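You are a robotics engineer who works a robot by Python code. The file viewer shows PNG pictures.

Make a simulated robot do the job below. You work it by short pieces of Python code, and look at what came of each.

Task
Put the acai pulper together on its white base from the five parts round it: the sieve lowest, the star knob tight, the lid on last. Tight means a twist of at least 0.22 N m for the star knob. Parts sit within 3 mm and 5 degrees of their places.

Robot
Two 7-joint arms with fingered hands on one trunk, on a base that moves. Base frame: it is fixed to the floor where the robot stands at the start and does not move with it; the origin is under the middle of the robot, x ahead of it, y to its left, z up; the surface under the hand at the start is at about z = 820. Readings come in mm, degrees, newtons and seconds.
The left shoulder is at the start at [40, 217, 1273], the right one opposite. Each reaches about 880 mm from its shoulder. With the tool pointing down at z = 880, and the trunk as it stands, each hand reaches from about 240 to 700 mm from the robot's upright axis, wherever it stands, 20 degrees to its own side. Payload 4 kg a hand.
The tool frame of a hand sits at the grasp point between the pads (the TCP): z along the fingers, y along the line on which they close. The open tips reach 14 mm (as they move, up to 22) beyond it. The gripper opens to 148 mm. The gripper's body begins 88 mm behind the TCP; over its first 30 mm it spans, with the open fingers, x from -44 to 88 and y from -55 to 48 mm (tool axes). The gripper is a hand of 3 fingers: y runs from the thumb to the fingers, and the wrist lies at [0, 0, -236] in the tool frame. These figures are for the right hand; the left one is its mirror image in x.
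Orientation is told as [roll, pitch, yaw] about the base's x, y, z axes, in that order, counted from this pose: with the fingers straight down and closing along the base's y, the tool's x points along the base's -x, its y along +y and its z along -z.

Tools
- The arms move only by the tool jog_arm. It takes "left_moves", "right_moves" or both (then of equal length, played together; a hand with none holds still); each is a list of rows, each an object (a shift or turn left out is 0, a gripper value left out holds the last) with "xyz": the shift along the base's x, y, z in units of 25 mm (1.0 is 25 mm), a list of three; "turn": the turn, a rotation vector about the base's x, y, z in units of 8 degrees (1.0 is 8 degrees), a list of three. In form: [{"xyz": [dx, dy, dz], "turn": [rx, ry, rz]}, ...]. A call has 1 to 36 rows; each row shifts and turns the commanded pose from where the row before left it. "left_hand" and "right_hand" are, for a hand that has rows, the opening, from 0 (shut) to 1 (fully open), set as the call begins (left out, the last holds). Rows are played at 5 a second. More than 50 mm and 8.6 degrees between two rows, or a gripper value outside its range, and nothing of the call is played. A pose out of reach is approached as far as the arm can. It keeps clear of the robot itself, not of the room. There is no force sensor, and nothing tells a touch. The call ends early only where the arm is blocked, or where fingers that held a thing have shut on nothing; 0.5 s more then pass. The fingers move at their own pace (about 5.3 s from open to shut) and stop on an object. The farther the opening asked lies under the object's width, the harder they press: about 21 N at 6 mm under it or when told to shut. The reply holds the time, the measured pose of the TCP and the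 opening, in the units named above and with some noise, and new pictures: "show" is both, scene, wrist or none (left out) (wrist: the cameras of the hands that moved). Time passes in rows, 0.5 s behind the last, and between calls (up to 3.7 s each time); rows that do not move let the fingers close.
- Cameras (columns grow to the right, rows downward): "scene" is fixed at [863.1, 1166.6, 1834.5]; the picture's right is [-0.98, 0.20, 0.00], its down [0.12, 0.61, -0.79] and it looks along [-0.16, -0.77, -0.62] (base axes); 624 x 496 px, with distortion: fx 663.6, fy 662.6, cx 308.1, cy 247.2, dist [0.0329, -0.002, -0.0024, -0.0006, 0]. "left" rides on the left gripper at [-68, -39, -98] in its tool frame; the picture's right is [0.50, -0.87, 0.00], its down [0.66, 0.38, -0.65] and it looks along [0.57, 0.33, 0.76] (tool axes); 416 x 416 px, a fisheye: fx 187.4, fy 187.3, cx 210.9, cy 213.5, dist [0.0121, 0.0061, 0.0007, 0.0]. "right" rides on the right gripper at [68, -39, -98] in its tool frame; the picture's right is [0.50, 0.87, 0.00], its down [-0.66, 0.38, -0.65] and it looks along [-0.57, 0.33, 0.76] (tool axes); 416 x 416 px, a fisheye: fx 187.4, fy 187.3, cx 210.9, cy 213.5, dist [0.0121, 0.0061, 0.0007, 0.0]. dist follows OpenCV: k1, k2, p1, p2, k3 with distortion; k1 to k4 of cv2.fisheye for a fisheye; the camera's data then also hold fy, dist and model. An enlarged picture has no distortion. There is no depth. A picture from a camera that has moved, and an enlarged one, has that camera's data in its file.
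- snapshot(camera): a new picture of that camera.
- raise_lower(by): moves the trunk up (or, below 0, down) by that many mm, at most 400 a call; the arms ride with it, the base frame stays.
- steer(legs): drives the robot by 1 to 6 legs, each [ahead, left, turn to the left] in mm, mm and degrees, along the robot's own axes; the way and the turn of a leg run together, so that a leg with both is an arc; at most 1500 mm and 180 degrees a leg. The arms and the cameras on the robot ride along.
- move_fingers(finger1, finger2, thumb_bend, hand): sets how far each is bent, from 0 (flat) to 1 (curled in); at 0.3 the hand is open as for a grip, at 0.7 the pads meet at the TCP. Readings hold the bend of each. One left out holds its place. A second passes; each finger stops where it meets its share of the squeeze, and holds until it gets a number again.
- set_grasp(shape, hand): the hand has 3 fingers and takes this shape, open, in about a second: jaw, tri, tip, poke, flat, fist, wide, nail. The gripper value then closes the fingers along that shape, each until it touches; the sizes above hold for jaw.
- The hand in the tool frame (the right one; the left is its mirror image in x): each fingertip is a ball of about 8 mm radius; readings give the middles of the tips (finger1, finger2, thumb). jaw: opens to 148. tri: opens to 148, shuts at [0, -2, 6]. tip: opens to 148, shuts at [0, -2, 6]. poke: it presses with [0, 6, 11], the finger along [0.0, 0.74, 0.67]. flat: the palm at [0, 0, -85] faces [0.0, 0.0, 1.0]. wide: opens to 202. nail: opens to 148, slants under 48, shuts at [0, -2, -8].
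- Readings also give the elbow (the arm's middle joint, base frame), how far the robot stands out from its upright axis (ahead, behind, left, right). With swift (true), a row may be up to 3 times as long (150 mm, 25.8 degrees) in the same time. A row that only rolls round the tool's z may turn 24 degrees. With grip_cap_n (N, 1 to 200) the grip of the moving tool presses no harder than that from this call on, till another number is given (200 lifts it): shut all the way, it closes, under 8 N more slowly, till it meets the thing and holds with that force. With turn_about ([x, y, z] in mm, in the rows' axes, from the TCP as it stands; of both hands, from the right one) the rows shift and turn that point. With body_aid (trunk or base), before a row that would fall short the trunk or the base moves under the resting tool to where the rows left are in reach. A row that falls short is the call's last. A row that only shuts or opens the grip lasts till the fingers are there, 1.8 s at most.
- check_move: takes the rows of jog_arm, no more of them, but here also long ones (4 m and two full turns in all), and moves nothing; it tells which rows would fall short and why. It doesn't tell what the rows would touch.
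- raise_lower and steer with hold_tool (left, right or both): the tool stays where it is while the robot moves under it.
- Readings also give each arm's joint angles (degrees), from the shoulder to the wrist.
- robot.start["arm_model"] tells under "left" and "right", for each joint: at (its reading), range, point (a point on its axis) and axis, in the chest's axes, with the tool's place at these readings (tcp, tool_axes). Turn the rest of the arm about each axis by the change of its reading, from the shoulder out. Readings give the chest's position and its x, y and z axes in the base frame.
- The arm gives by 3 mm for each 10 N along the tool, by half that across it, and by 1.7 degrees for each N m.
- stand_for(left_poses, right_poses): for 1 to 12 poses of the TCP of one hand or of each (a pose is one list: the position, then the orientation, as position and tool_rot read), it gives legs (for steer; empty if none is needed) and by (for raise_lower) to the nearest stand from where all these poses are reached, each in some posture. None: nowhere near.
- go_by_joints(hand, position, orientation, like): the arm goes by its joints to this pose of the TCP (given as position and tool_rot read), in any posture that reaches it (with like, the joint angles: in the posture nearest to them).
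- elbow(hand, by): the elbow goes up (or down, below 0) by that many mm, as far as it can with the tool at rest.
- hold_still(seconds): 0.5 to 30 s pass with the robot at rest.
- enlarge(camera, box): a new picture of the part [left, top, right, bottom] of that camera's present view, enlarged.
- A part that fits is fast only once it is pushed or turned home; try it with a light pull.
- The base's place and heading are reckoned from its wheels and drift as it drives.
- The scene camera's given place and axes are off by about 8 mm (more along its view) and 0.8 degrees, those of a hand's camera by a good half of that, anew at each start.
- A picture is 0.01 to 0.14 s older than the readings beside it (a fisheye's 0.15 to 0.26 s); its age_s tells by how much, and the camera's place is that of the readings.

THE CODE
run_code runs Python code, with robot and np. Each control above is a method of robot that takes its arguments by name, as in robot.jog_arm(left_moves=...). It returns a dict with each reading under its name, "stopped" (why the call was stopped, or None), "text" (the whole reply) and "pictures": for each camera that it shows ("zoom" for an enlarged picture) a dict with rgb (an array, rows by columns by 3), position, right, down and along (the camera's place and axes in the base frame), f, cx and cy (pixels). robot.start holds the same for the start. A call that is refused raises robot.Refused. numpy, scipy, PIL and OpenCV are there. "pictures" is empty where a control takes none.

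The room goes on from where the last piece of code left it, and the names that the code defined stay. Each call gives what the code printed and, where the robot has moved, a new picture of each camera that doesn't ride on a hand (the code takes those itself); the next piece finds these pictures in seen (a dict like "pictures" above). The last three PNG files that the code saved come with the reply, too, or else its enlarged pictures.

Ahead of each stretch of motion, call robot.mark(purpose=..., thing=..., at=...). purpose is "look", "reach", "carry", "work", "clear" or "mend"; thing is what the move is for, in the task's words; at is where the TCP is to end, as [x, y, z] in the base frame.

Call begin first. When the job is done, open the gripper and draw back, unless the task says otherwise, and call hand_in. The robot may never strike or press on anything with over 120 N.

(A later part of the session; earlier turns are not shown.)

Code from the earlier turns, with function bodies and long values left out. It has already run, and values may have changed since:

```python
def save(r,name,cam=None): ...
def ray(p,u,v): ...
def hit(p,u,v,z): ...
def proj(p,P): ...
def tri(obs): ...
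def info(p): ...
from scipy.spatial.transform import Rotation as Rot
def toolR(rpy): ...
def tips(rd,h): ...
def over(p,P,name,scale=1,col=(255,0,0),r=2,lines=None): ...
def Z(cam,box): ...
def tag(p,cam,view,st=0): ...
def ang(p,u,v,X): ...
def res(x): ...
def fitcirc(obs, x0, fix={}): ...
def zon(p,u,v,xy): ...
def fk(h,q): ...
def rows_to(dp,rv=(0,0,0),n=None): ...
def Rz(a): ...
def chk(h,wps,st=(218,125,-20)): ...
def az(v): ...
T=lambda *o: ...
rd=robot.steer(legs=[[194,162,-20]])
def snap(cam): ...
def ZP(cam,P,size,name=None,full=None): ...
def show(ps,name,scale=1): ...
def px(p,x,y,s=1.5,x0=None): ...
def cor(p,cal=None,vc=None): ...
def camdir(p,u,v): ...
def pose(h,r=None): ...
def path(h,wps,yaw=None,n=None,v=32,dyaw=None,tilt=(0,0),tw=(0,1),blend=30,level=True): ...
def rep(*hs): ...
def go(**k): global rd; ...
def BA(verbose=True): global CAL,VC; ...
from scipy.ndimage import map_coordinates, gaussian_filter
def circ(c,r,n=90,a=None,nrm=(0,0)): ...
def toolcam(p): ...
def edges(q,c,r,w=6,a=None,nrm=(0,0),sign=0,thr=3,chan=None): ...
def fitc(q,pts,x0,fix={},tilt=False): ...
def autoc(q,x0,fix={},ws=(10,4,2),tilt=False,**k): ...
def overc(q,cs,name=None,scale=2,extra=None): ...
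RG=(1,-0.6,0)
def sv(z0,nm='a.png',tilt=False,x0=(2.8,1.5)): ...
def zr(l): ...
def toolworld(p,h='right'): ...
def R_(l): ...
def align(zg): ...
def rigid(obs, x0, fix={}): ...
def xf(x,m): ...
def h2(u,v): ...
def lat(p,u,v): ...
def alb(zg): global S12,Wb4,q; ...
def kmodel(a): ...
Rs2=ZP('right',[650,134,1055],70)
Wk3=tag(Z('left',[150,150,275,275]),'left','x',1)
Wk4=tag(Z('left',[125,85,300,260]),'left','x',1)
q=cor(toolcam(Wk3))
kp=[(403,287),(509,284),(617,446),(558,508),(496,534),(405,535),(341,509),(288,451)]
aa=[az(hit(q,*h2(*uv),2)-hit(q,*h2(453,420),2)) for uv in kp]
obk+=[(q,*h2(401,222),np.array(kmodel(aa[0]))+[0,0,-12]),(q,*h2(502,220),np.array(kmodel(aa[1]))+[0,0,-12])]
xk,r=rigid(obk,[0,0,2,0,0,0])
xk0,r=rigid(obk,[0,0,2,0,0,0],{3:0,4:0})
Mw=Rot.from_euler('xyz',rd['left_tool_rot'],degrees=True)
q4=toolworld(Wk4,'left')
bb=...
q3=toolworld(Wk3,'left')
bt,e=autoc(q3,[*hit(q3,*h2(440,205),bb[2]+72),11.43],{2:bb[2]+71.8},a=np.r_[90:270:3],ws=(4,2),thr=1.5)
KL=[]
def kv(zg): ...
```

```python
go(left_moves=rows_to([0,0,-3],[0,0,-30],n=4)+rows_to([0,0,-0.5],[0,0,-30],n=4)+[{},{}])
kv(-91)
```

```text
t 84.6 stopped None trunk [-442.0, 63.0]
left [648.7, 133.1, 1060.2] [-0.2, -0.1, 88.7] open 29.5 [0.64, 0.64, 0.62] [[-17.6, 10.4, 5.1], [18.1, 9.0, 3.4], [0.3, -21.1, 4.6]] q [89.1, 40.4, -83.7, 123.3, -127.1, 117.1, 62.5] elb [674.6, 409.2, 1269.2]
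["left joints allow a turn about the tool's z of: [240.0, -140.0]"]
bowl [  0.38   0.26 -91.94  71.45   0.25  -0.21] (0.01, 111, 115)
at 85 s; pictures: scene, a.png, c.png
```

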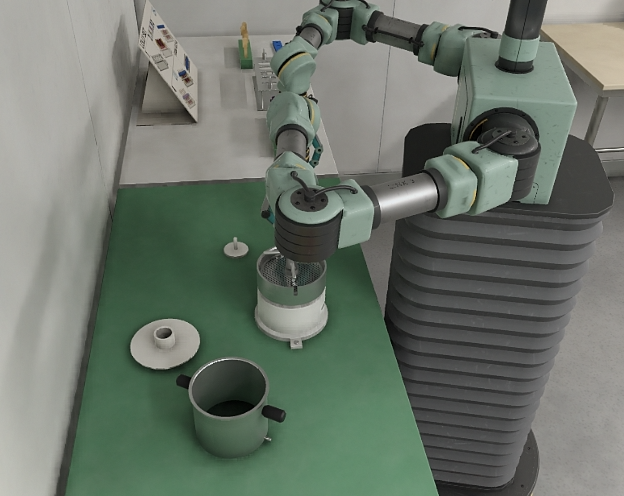

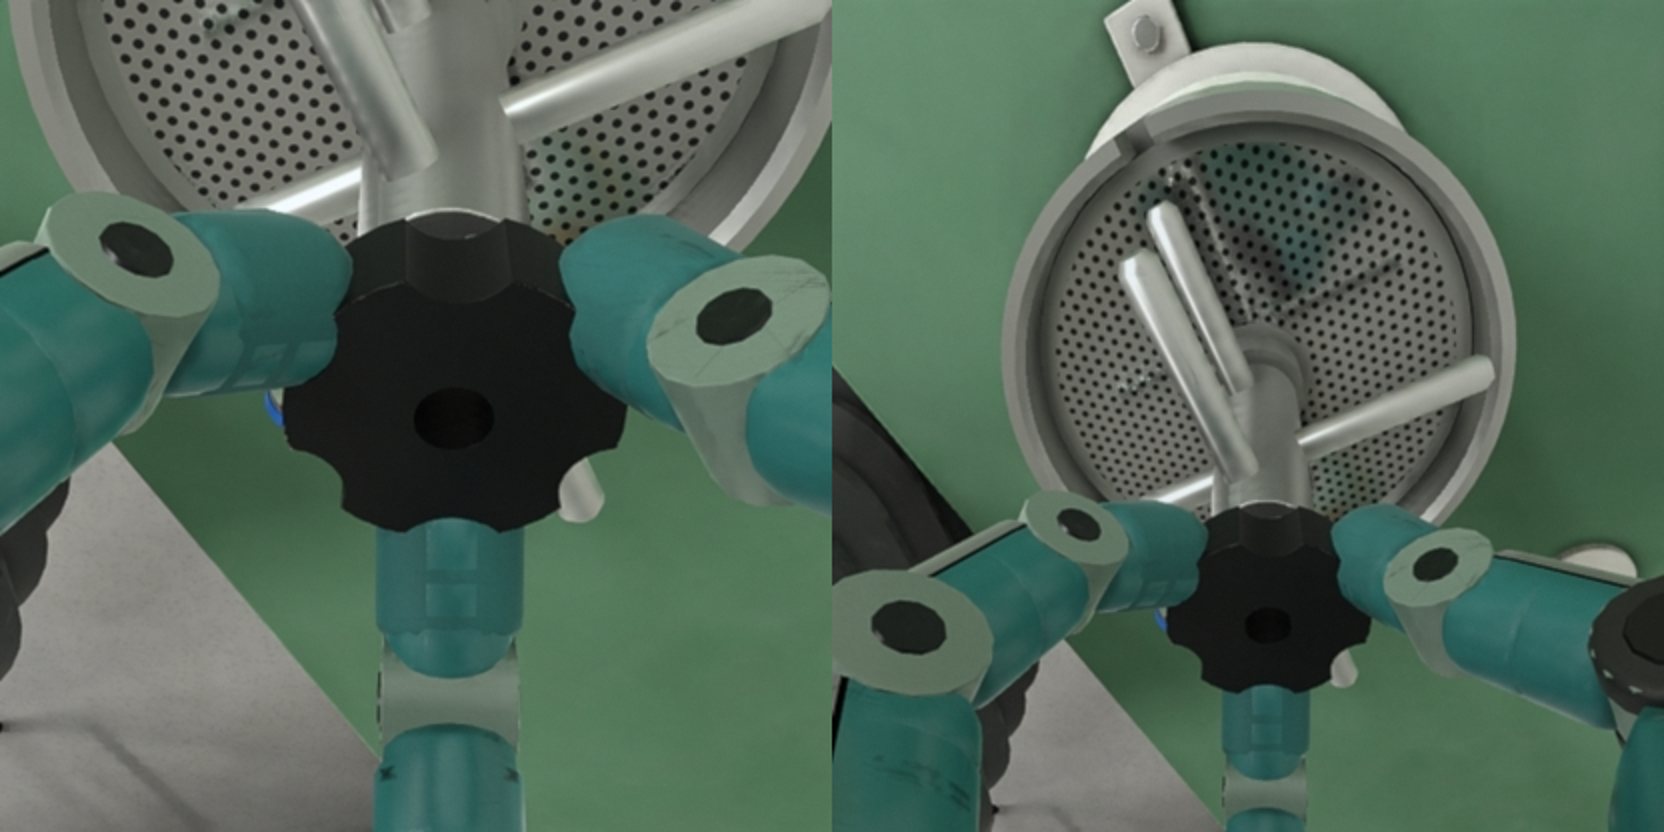

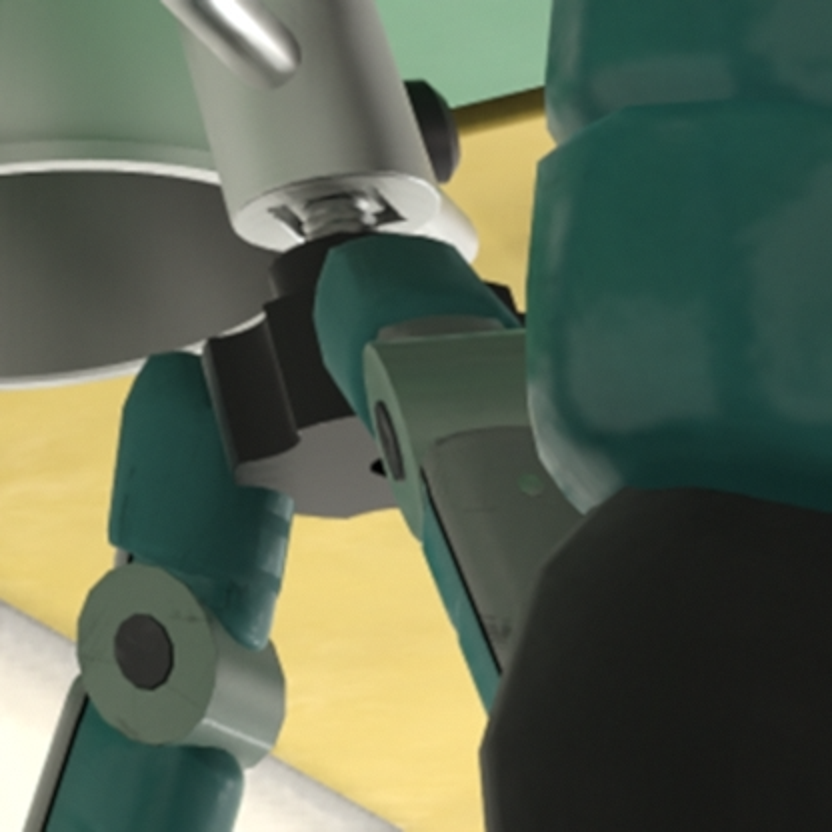

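```python
def roll(a,n): return [{'turn':[0,0,a/n/8]} for _ in range(n)]
lm=rows_to([0,0,-0.2],[0,0,-8],n=1)+roll(-96,6)+rows_to([0,0,-0.5],[0,0,-8],n=1)+roll(-96,6)+roll(-8,1)+[{},{}]
t=robot.check_move(left_moves=lm)['text'];print(t)
go(left_moves=lm)
kv(-91)
```

```text
every row is in reach
left fingertips at the last pose, as now bent (base frame): [[646.0, 113.0, 1053.0], [667.0, 142.0, 1054.0], [632.0, 146.0, 1053.0]]
t 88.1 stopped None trunk [-442.0, 63.0]
left [649.4, 133.0, 1060.0] [-0.2, -0.4, -127.2] open 30.3 [0.64, 0.64, 0.62] [[-17.6, 10.4, 5.1], [18.1, 9.0, 3.4], [0.3, -21.1, 4.6]] q [108.9, 38.9, -109.7, 123.1, -108.4, 90.2, -142.9] elb [664.4, 404.7, 1360.6]
["left joints allow a turn about the tool's z of: [30.0, -350.0]"]
bowl [ -0.5    0.04 -91.08  71.45  -0.19   0.52] (0.0, 130, 132)
at 88 s; pictures: scene, a.png, c.png
```

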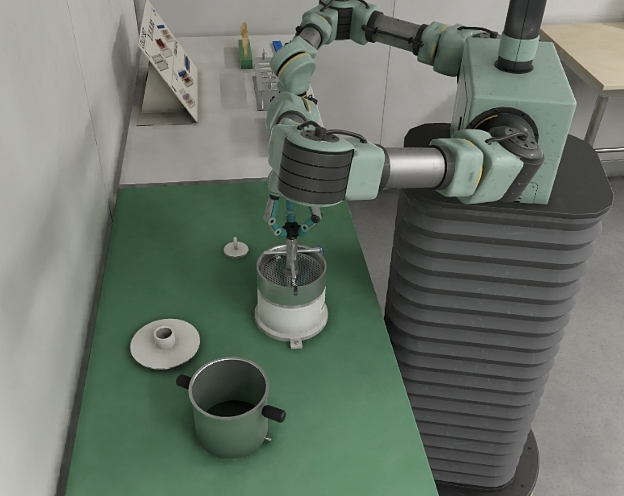

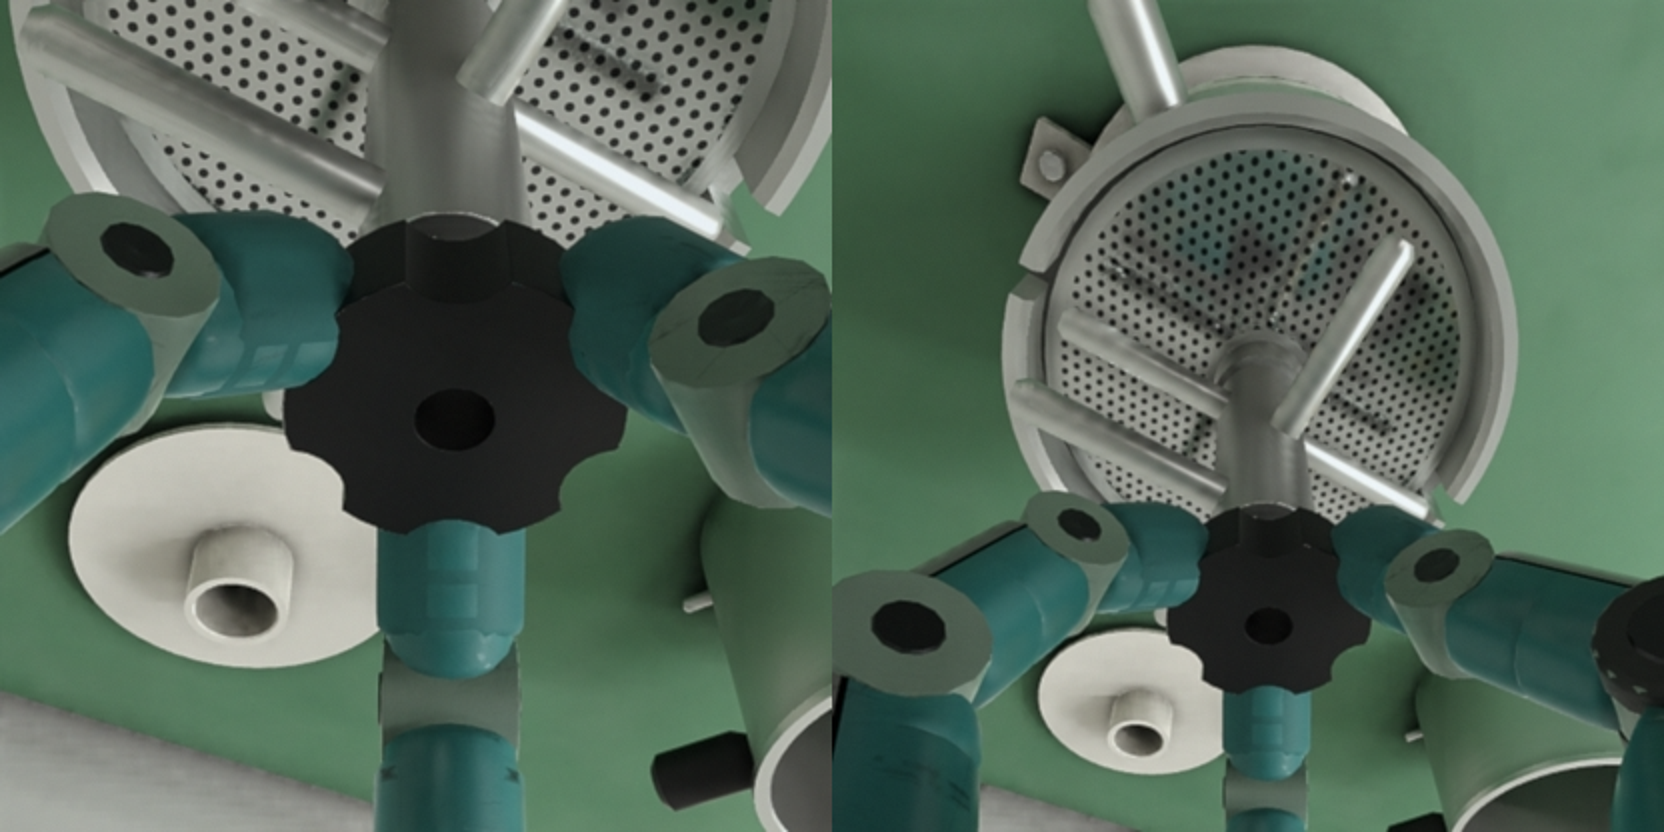

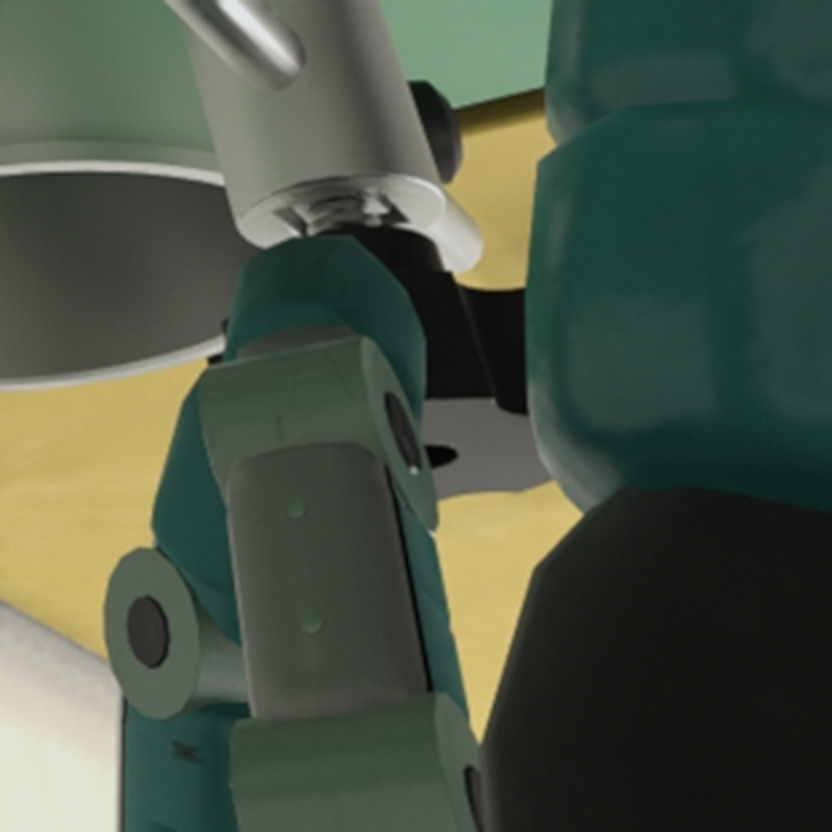

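```python
def rollz(a,dz,step=22):
    s=np.sign(a);m=abs(a)-16;n=int(np.ceil(m/step))
    return rows_to([0,0,dz/2],[0,0,8*s],n=1)+roll(s*m,n)+rows_to([0,0,dz/2],[0,0,8*s],n=1)
t=robot.check_move(left_moves=roll(-20,2)+rollz(360,2.6))['text'];print(t)
if 'short' not in t:
    go(left_moves=roll(-20,2))
    go(left_moves=[{}],left_hand=0.32)
    go(left_moves=rollz(360,2.6)+[{},{}])
    kv(-92.5)
```

```text
every row is in reach
left fingertips at the last pose, as now bent (base frame): [[639.0, 115.0, 1056.0], [669.0, 135.0, 1057.0], [637.0, 151.0, 1056.0]]
t 89.1 stopped None trunk [-442.0, 63.0]
left [649.3, 132.9, 1060.0] [-0.4, -0.2, -147.1] open 30.1 [0.64, 0.64, 0.62] [[-17.6, 10.4, 5.1], [18.1, 9.0, 3.4], [0.3, -21.1, 4.6]] q [110.2, 38.3, -111.5, 123.1, -107.2, 88.7, -162.4] elb [666.8, 402.1, 1369.5]
["left joints allow a turn about the tool's z of: [10.0, -360.0]"]
t 90.4 stopped None trunk [-442.0, 63.0]
left [648.2, 132.7, 1058.6] [-0.4, -0.3, -147.1] open 48.1 [0.57, 0.57, 0.57] [[-28.4, 16.2, 5.1], [28.9, 15.9, 5.6], [-0.1, -30.6, 5.1]] q [110.2, 38.3, -111.5, 123.1, -107.2, 88.7, -162.3] elb [666.8, 402.1, 1369.5]
["left joints allow a turn about the tool's z of: [10.0, -360.0]"]
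t 94.4 stopped None trunk [-442.0, 63.0]
left [649.0, 133.9, 1061.2] [0.0, 0.0, -147.0] open 47.6 [0.57, 0.57, 0.57] [[-26.9, 15.3, 6.0], [28.9, 15.9, 5.6], [-0.1, -30.6, 5.1]] q [74.1, 37.1, -63.7, 123.3, -148.8, 143.5, 169.3] elb [670.4, 394.9, 1198.9]
["left joints allow a turn about the tool's z of: [360.0, -10.0]"]
bowl [  0.53  -0.33 -92.08  71.45  -0.09   0.53] (0.01, 119, 126)
at 94 s; pictures: scene, a.png, c.png
```

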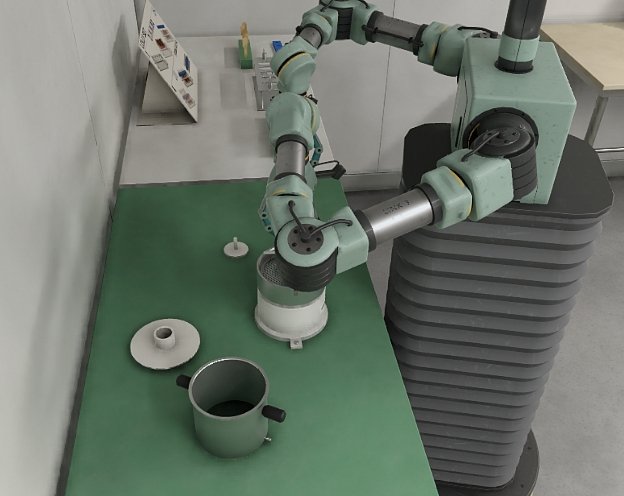

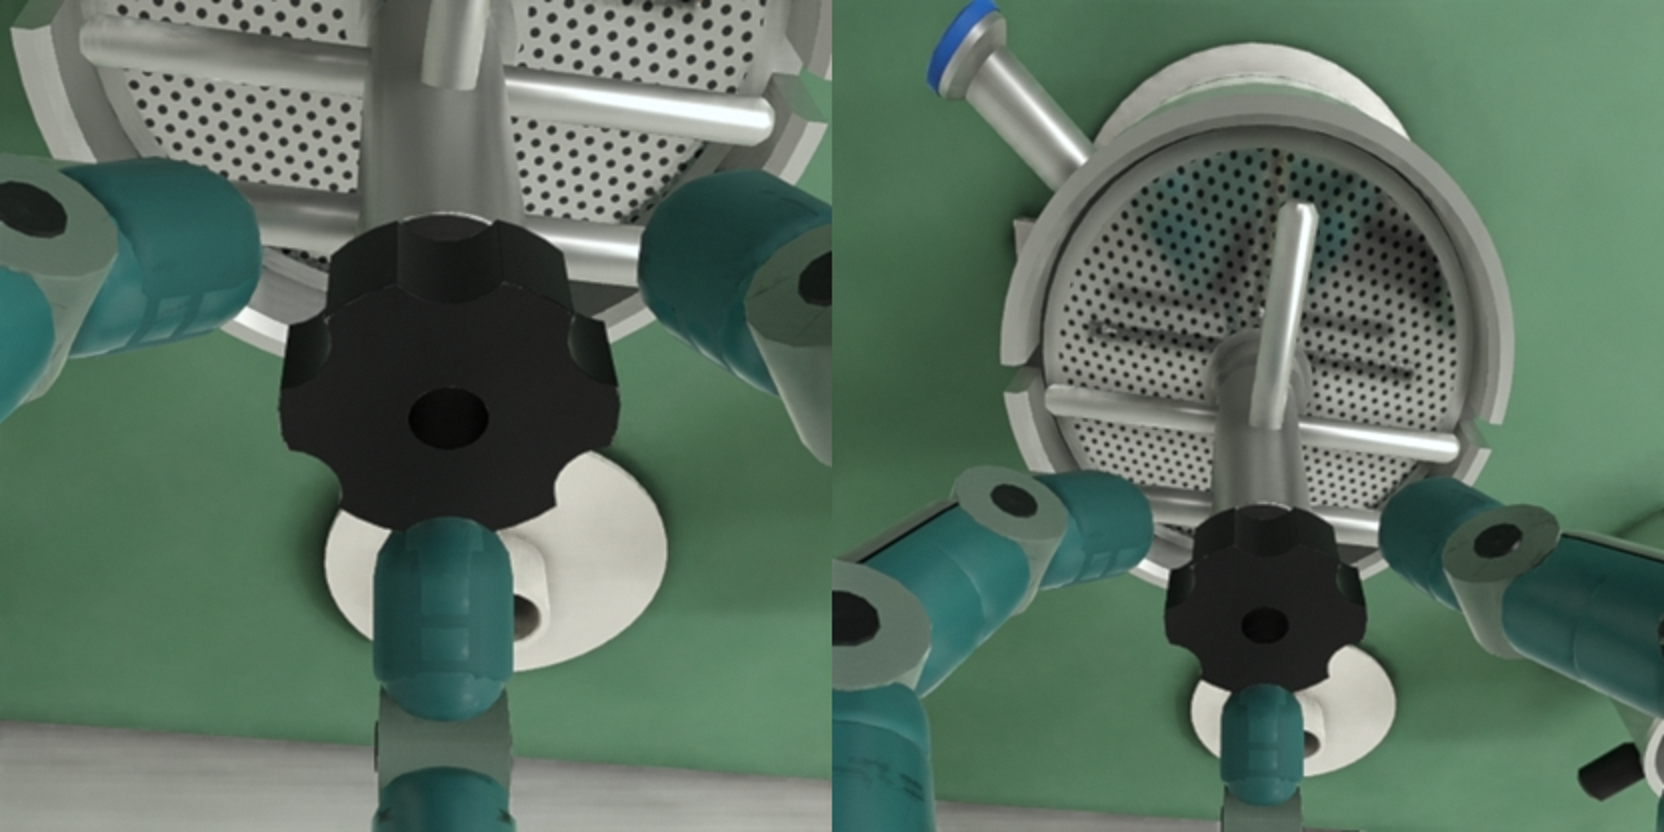

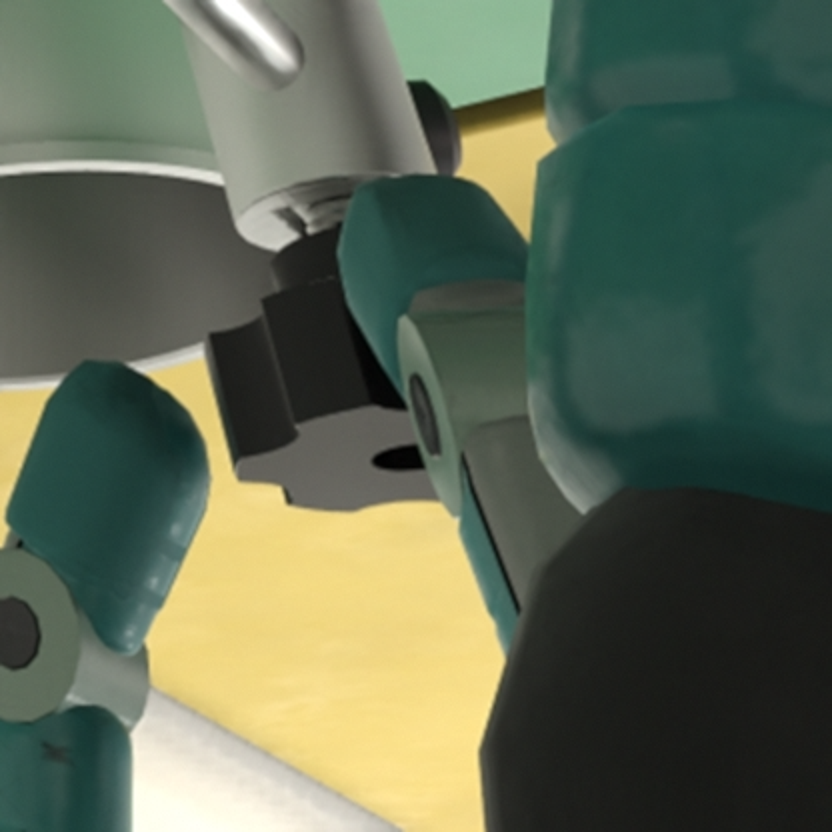

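```python
def kyaw(W=None):
    W=W or tag(Z('left',[150,150,275,275]),'left','x',1);q=cor(toolcam(W))
    im=W['rgb'].astype(float);g=im[...,1];dark=gaussian_filter(((g<62)&(g-im[...,0]<12)).astype(float),0.7)
    A,Rr=np.meshgrid(np.r_[62:128:1.,172:238:1.],np.arange(14.5,20.5,0.25))
    def score(x):
        P=np.stack([x[0]+Rr*np.cos(np.radians(A+x[2])),x[1]+Rr*np.sin(np.radians(A+x[2])),0*A+4.2],-1).reshape(-1,3)
        U=proj(q,P);v=map_coordinates(dark,[U[:,1],U[:,0]],order=1)
        return np.mean((v-m)**2)
    da=np.radians((A-30+30)%60-30);m=((Rr<18.27)&(np.hypot(Rr*np.cos(da)-22,Rr*np.sin(da))>6.9)).ravel().astype(float)
    from scipy.optimize import minimize
    a0=min(np.arange(-30,30,2.),key=lambda a:score([-0.5,0.1,a]))
    s=minimize(score,[-0.5,0.1,a0],method='Powell');return s.x,round(s.fun,3)
for k in KL: print(kyaw(k[1]))
def stroke(parts):
    for a in parts:
        go(left_moves=rollz(a,a/360*1.5,step=18))
        x,e=kyaw();print('knob in hand',x,e)
        if rd['stopped'] or abs(x[2])>4: print('slip or stop');return False
    return True
go(left_moves=[{}]*3,left_hand=0)
stroke([-180,-180])
kv(-90)
```

```text
(array([ 0.09, -0.04,  0.31]), np.float64(0.024))
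(array([-0.02, -0.16,  1.13]), np.float64(0.014))
(array([ 0.01, -0.24,  0.24]), np.float64(0.011))
(array([-0.27, -0.23,  0.23]), np.float64(0.014))
(array([0.54, 0.12, 0.66]), np.float64(0.025))
t 96.7 stopped None trunk [-442.0, 63.0]
left [650.2, 134.3, 1059.7] [0.0, -0.1, -147.1] open 26.7 [0.63, 0.63, 0.63] [[-18.2, 11.7, 6.6], [18.7, 9.9, 4.6], [-0.4, -20.6, 6.3]] q [74.0, 37.1, -63.7, 123.3, -148.8, 143.4, 169.3] elb [672.9, 395.2, 1200.4]
["left joints allow a turn about the tool's z of: [360.0, -10.0]"]
t 100.1 stopped None trunk [-442.0, 63.0]
left [650.2, 134.5, 1059.2] [-0.1, 0.0, 33.0] open 26.8 [0.63, 0.64, 0.63] [[-18.0, 9.3, 6.4], [18.7, 9.9, 4.6], [-0.4, -20.6, 6.3]] q [95.7, 40.8, -92.3, 123.5, -120.3, 107.8, 11.3] elb [675.8, 413.9, 1302.1]
["left joints allow a turn about the tool's z of: [190.0, -190.0]"]
knob in hand [ 0.83 -0.07  8.98] 0.421
slip or stop
bowl [  0.24   0.05 -90.93  71.45  -0.01  -0.35] (0.0, 117, 121)
at 100 s; pictures: scene, a.png, c.png
```

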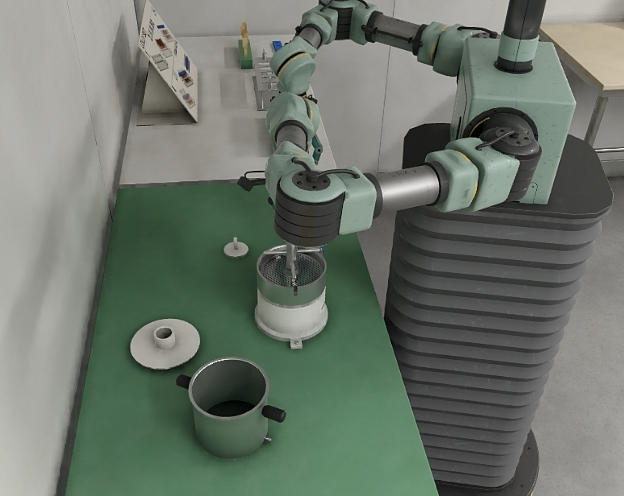

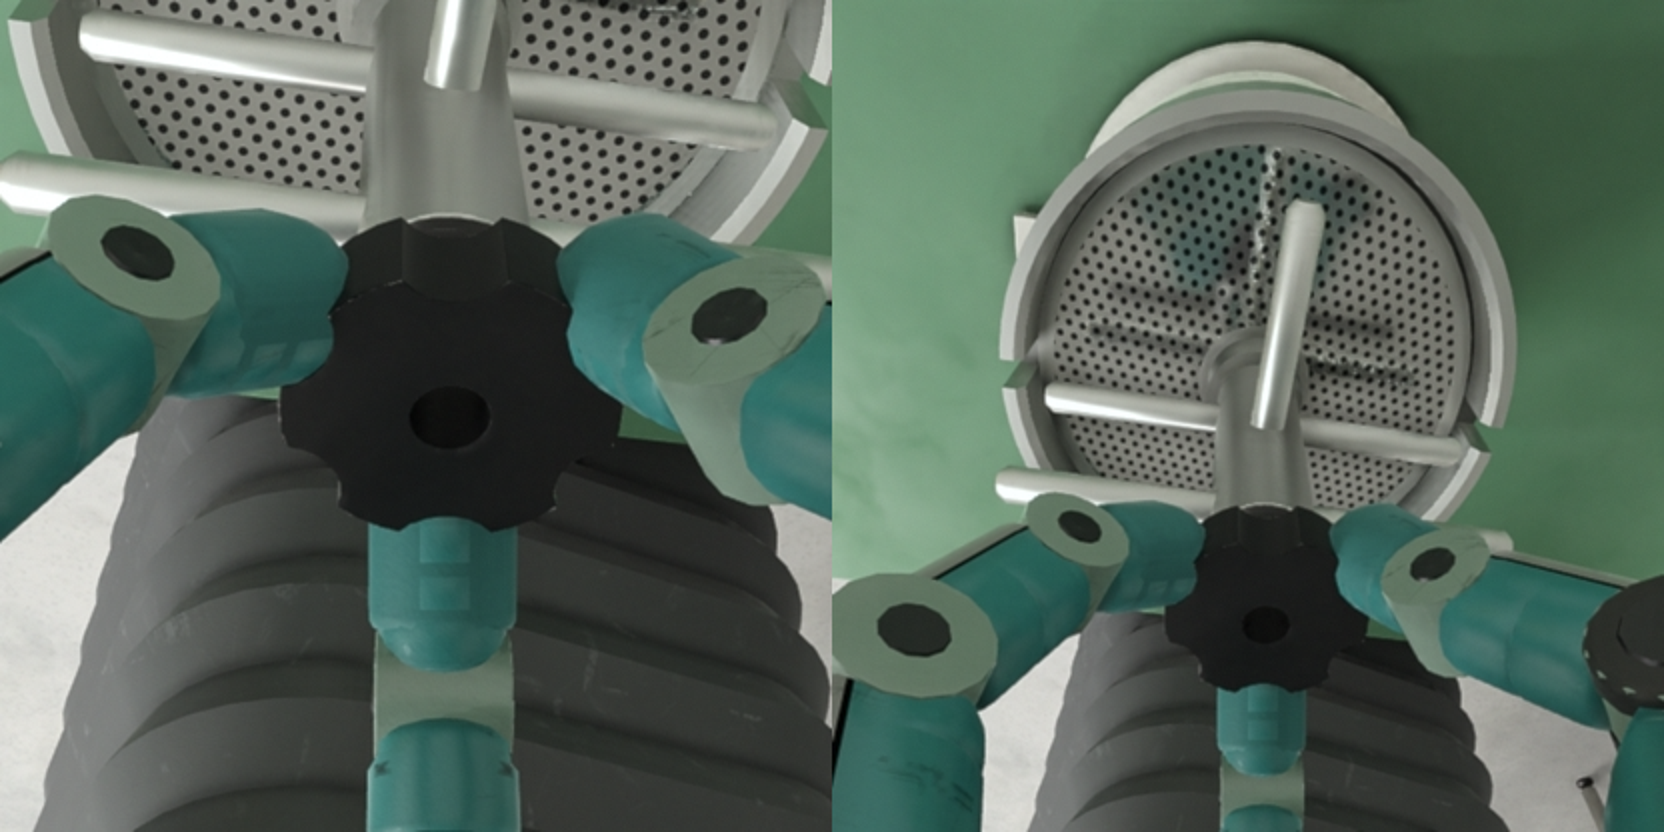

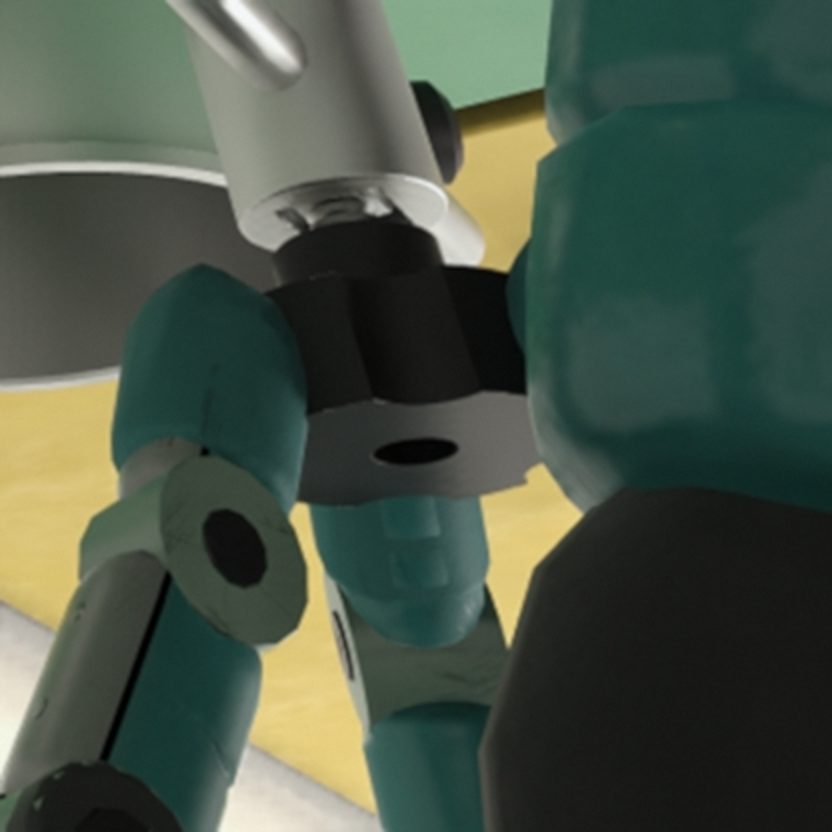

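```python
def stroke(parts):
    for a in parts:
        go(left_moves=rollz(a,a/360*1.5,step=18))
        x,e=kyaw();print('knob in hand',x,e)
        if rd['stopped'] or (abs(x[2])>3 and e<0.15): print('slip or stop');return False
    return True
ok=stroke([-180])
kv(-90)
if ok:
    go(left_moves=[{}],left_hand=0.32)
    go(left_moves=rollz(360,0)+[{},{}])
    kv(-90.5)
```

```text
t 103.0 stopped None trunk [-442.0, 63.0]
left [649.1, 133.5, 1058.0] [-0.1, -0.2, -147.1] open 26.2 [0.63, 0.63, 0.63] [[-17.8, 11.0, 6.3], [18.7, 9.9, 4.6], [0.9, -19.7, 6.6]] q [110.3, 38.4, -111.6, 123.5, -107.3, 88.4, -161.9] elb [665.6, 404.9, 1368.1]
["left joints allow a turn about the tool's z of: [10.0, -360.0]"]
knob in hand [ 0.46  0.32 -0.49] 0.028
bowl [  0.06  -0.53 -90.36  71.45  -0.03   0.52] (0.01, 118, 124)
t 105.1 stopped None trunk [-442.0, 63.0]
left [648.6, 133.6, 1057.9] [-0.1, -0.1, -147.1] open 47.2 [0.57, 0.57, 0.57] [[-27.1, 15.8, 4.8], [28.5, 15.6, 5.6], [1.0, -31.3, 5.9]] q [110.3, 38.5, -111.6, 123.4, -107.2, 88.4, -162.1] elb [665.6, 404.9, 1368.1]
["left joints allow a turn about the tool's z of: [10.0, -360.0]"]
t 109.3 stopped None trunk [-442.0, 63.0]
left [648.6, 133.4, 1059.6] [0.1, 0.0, -147.1] open 47.2 [0.57, 0.57, 0.57] [[-27.1, 15.8, 4.8], [28.5, 15.6, 5.6], [1.0, -31.3, 5.9]] q [74.2, 37.3, -64.2, 123.5, -148.0, 142.3, 170.3] elb [675.2, 396.7, 1202.1]
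["left joints allow a turn about the tool's z of: [360.0, -10.0]"]
bowl [  0.49   0.48 -90.75  71.45  -0.03   0.45] (0.0, 119, 122)
at 109 s; pictures: scene, a.png, c.png
```

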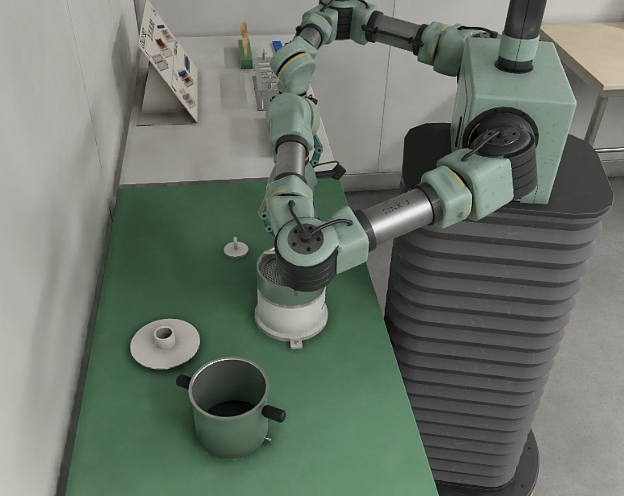

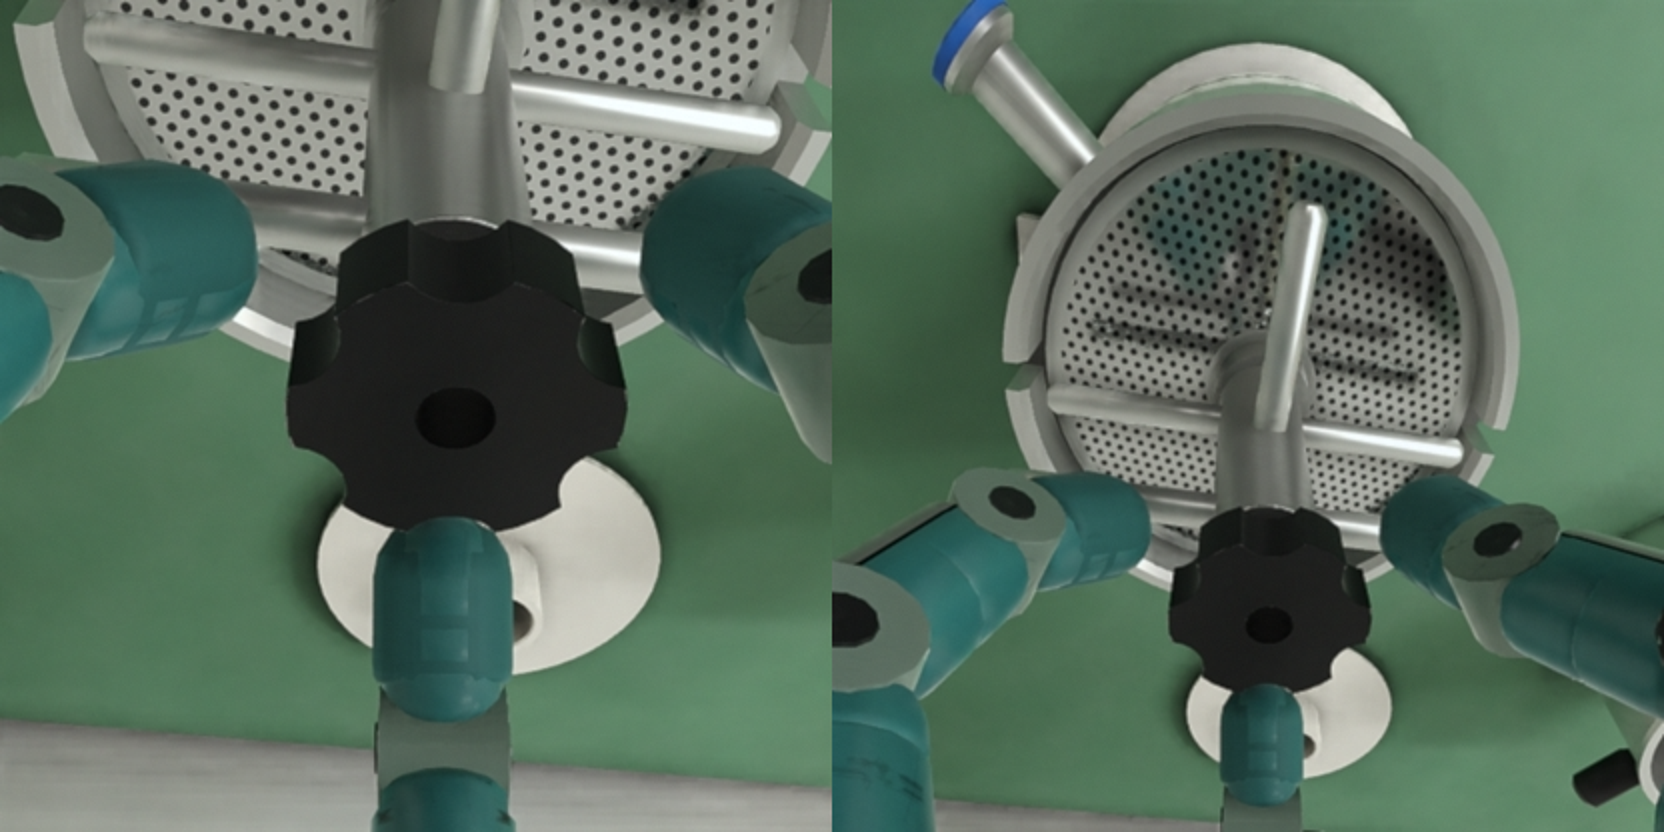

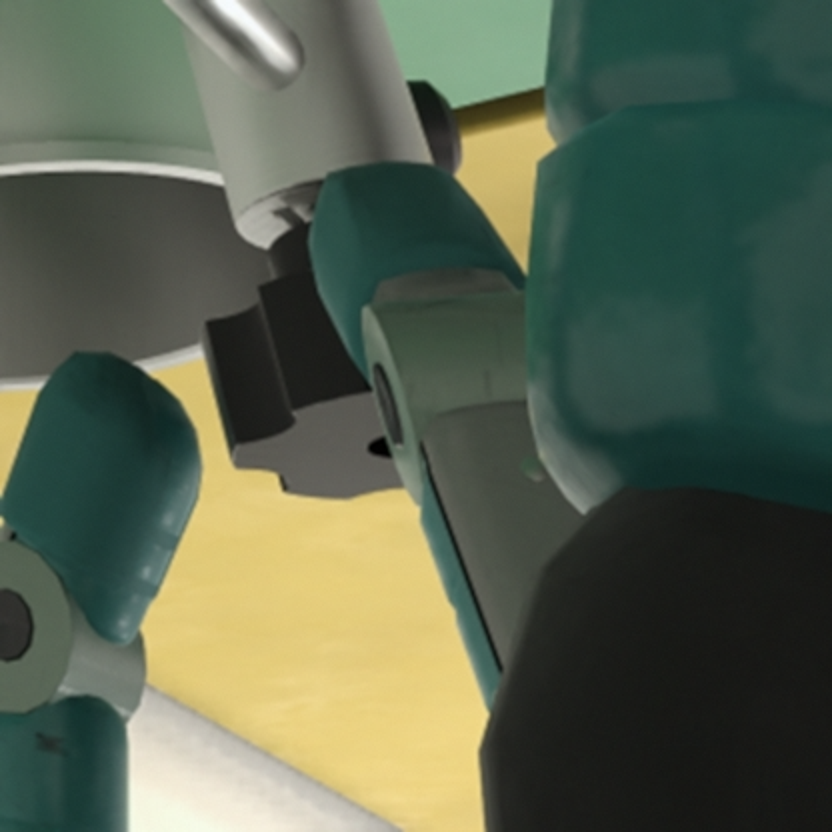

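```python
print(lat(KL[1][3],*h2(361,263)),lat(KL[1][3],*h2(417,465)),lat(KL[1][3],*h2(338,195)),'now',lat(KL[-1][3],*h2(409,446)),lat(KL[-1][3],*h2(343,214)))
def stroke(parts):
    for a in parts:
        go(left_moves=rollz(a,a/360*1.25,step=18))
        x,e=kyaw();print('knob in hand',x,e)
        if rd['stopped'] or (abs(x[2])>3 and e<0.15): print('slip or stop');return False
    return True
go(left_moves=[{}]*3,left_hand=0)
ok=stroke([-270,-90])
kv(-89)
S15=ZP('scene',[650,134,1050],90);show([S15],'b.png',2)
```

```text
(-1.73, 1045.1) (-1.14, 1064.6) (-1.51, 1037.9) now (-0.83, 1061.6) (-1.32, 1038.6)
t 110.8 stopped None trunk [-442.0, 63.0]
left [649.4, 133.4, 1059.1] [0.2, 0.1, -147.3] open 28.0 [0.63, 0.63, 0.62] [[-16.6, 9.9, 5.8], [18.7, 10.5, 5.6], [0.9, -21.4, 4.2]] q [74.2, 37.3, -64.2, 123.5, -147.9, 142.2, 170.1] elb [675.2, 396.7, 1202.1]
["left joints allow a turn about the tool's z of: [360.0, -10.0]"]
t 114.8 stopped None trunk [-442.0, 63.0]
left [648.6, 134.0, 1056.6] [0.1, -0.1, -57.1] open 28.1 [0.63, 0.63, 0.62] [[-18.1, 9.1, 6.2], [17.4, 11.6, 4.6], [0.9, -21.4, 4.2]] q [104.1, 39.9, -103.7, 123.6, -113.0, 96.2, -74.1] elb [669.3, 408.2, 1341.2]
["left joints allow a turn about the tool's z of: [100.0, -280.0]"]
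knob in hand [ 0.25 -0.06 -0.9 ] 0.232
t 116.9 stopped None trunk [-442.0, 63.0]
left [648.3, 133.7, 1056.2] [-0.2, 0.1, -147.1] open 28.8 [0.64, 0.63, 0.62] [[-16.8, 10.4, 5.3], [17.9, 9.4, 5.4], [0.9, -21.4, 4.2]] q [110.5, 38.0, -112.3, 123.4, -107.2, 87.9, -161.6] elb [665.3, 400.0, 1369.5]
["left joints allow a turn about the tool's z of: [10.0, -360.0]"]
knob in hand [ 0.15  0.   -0.37] 0.025
bowl [  0.38   0.25 -89.08  71.45   0.19   0.33] (0.01, 120, 122)
at 117 s; pictures: scene, a.png, c.png, b.png
```

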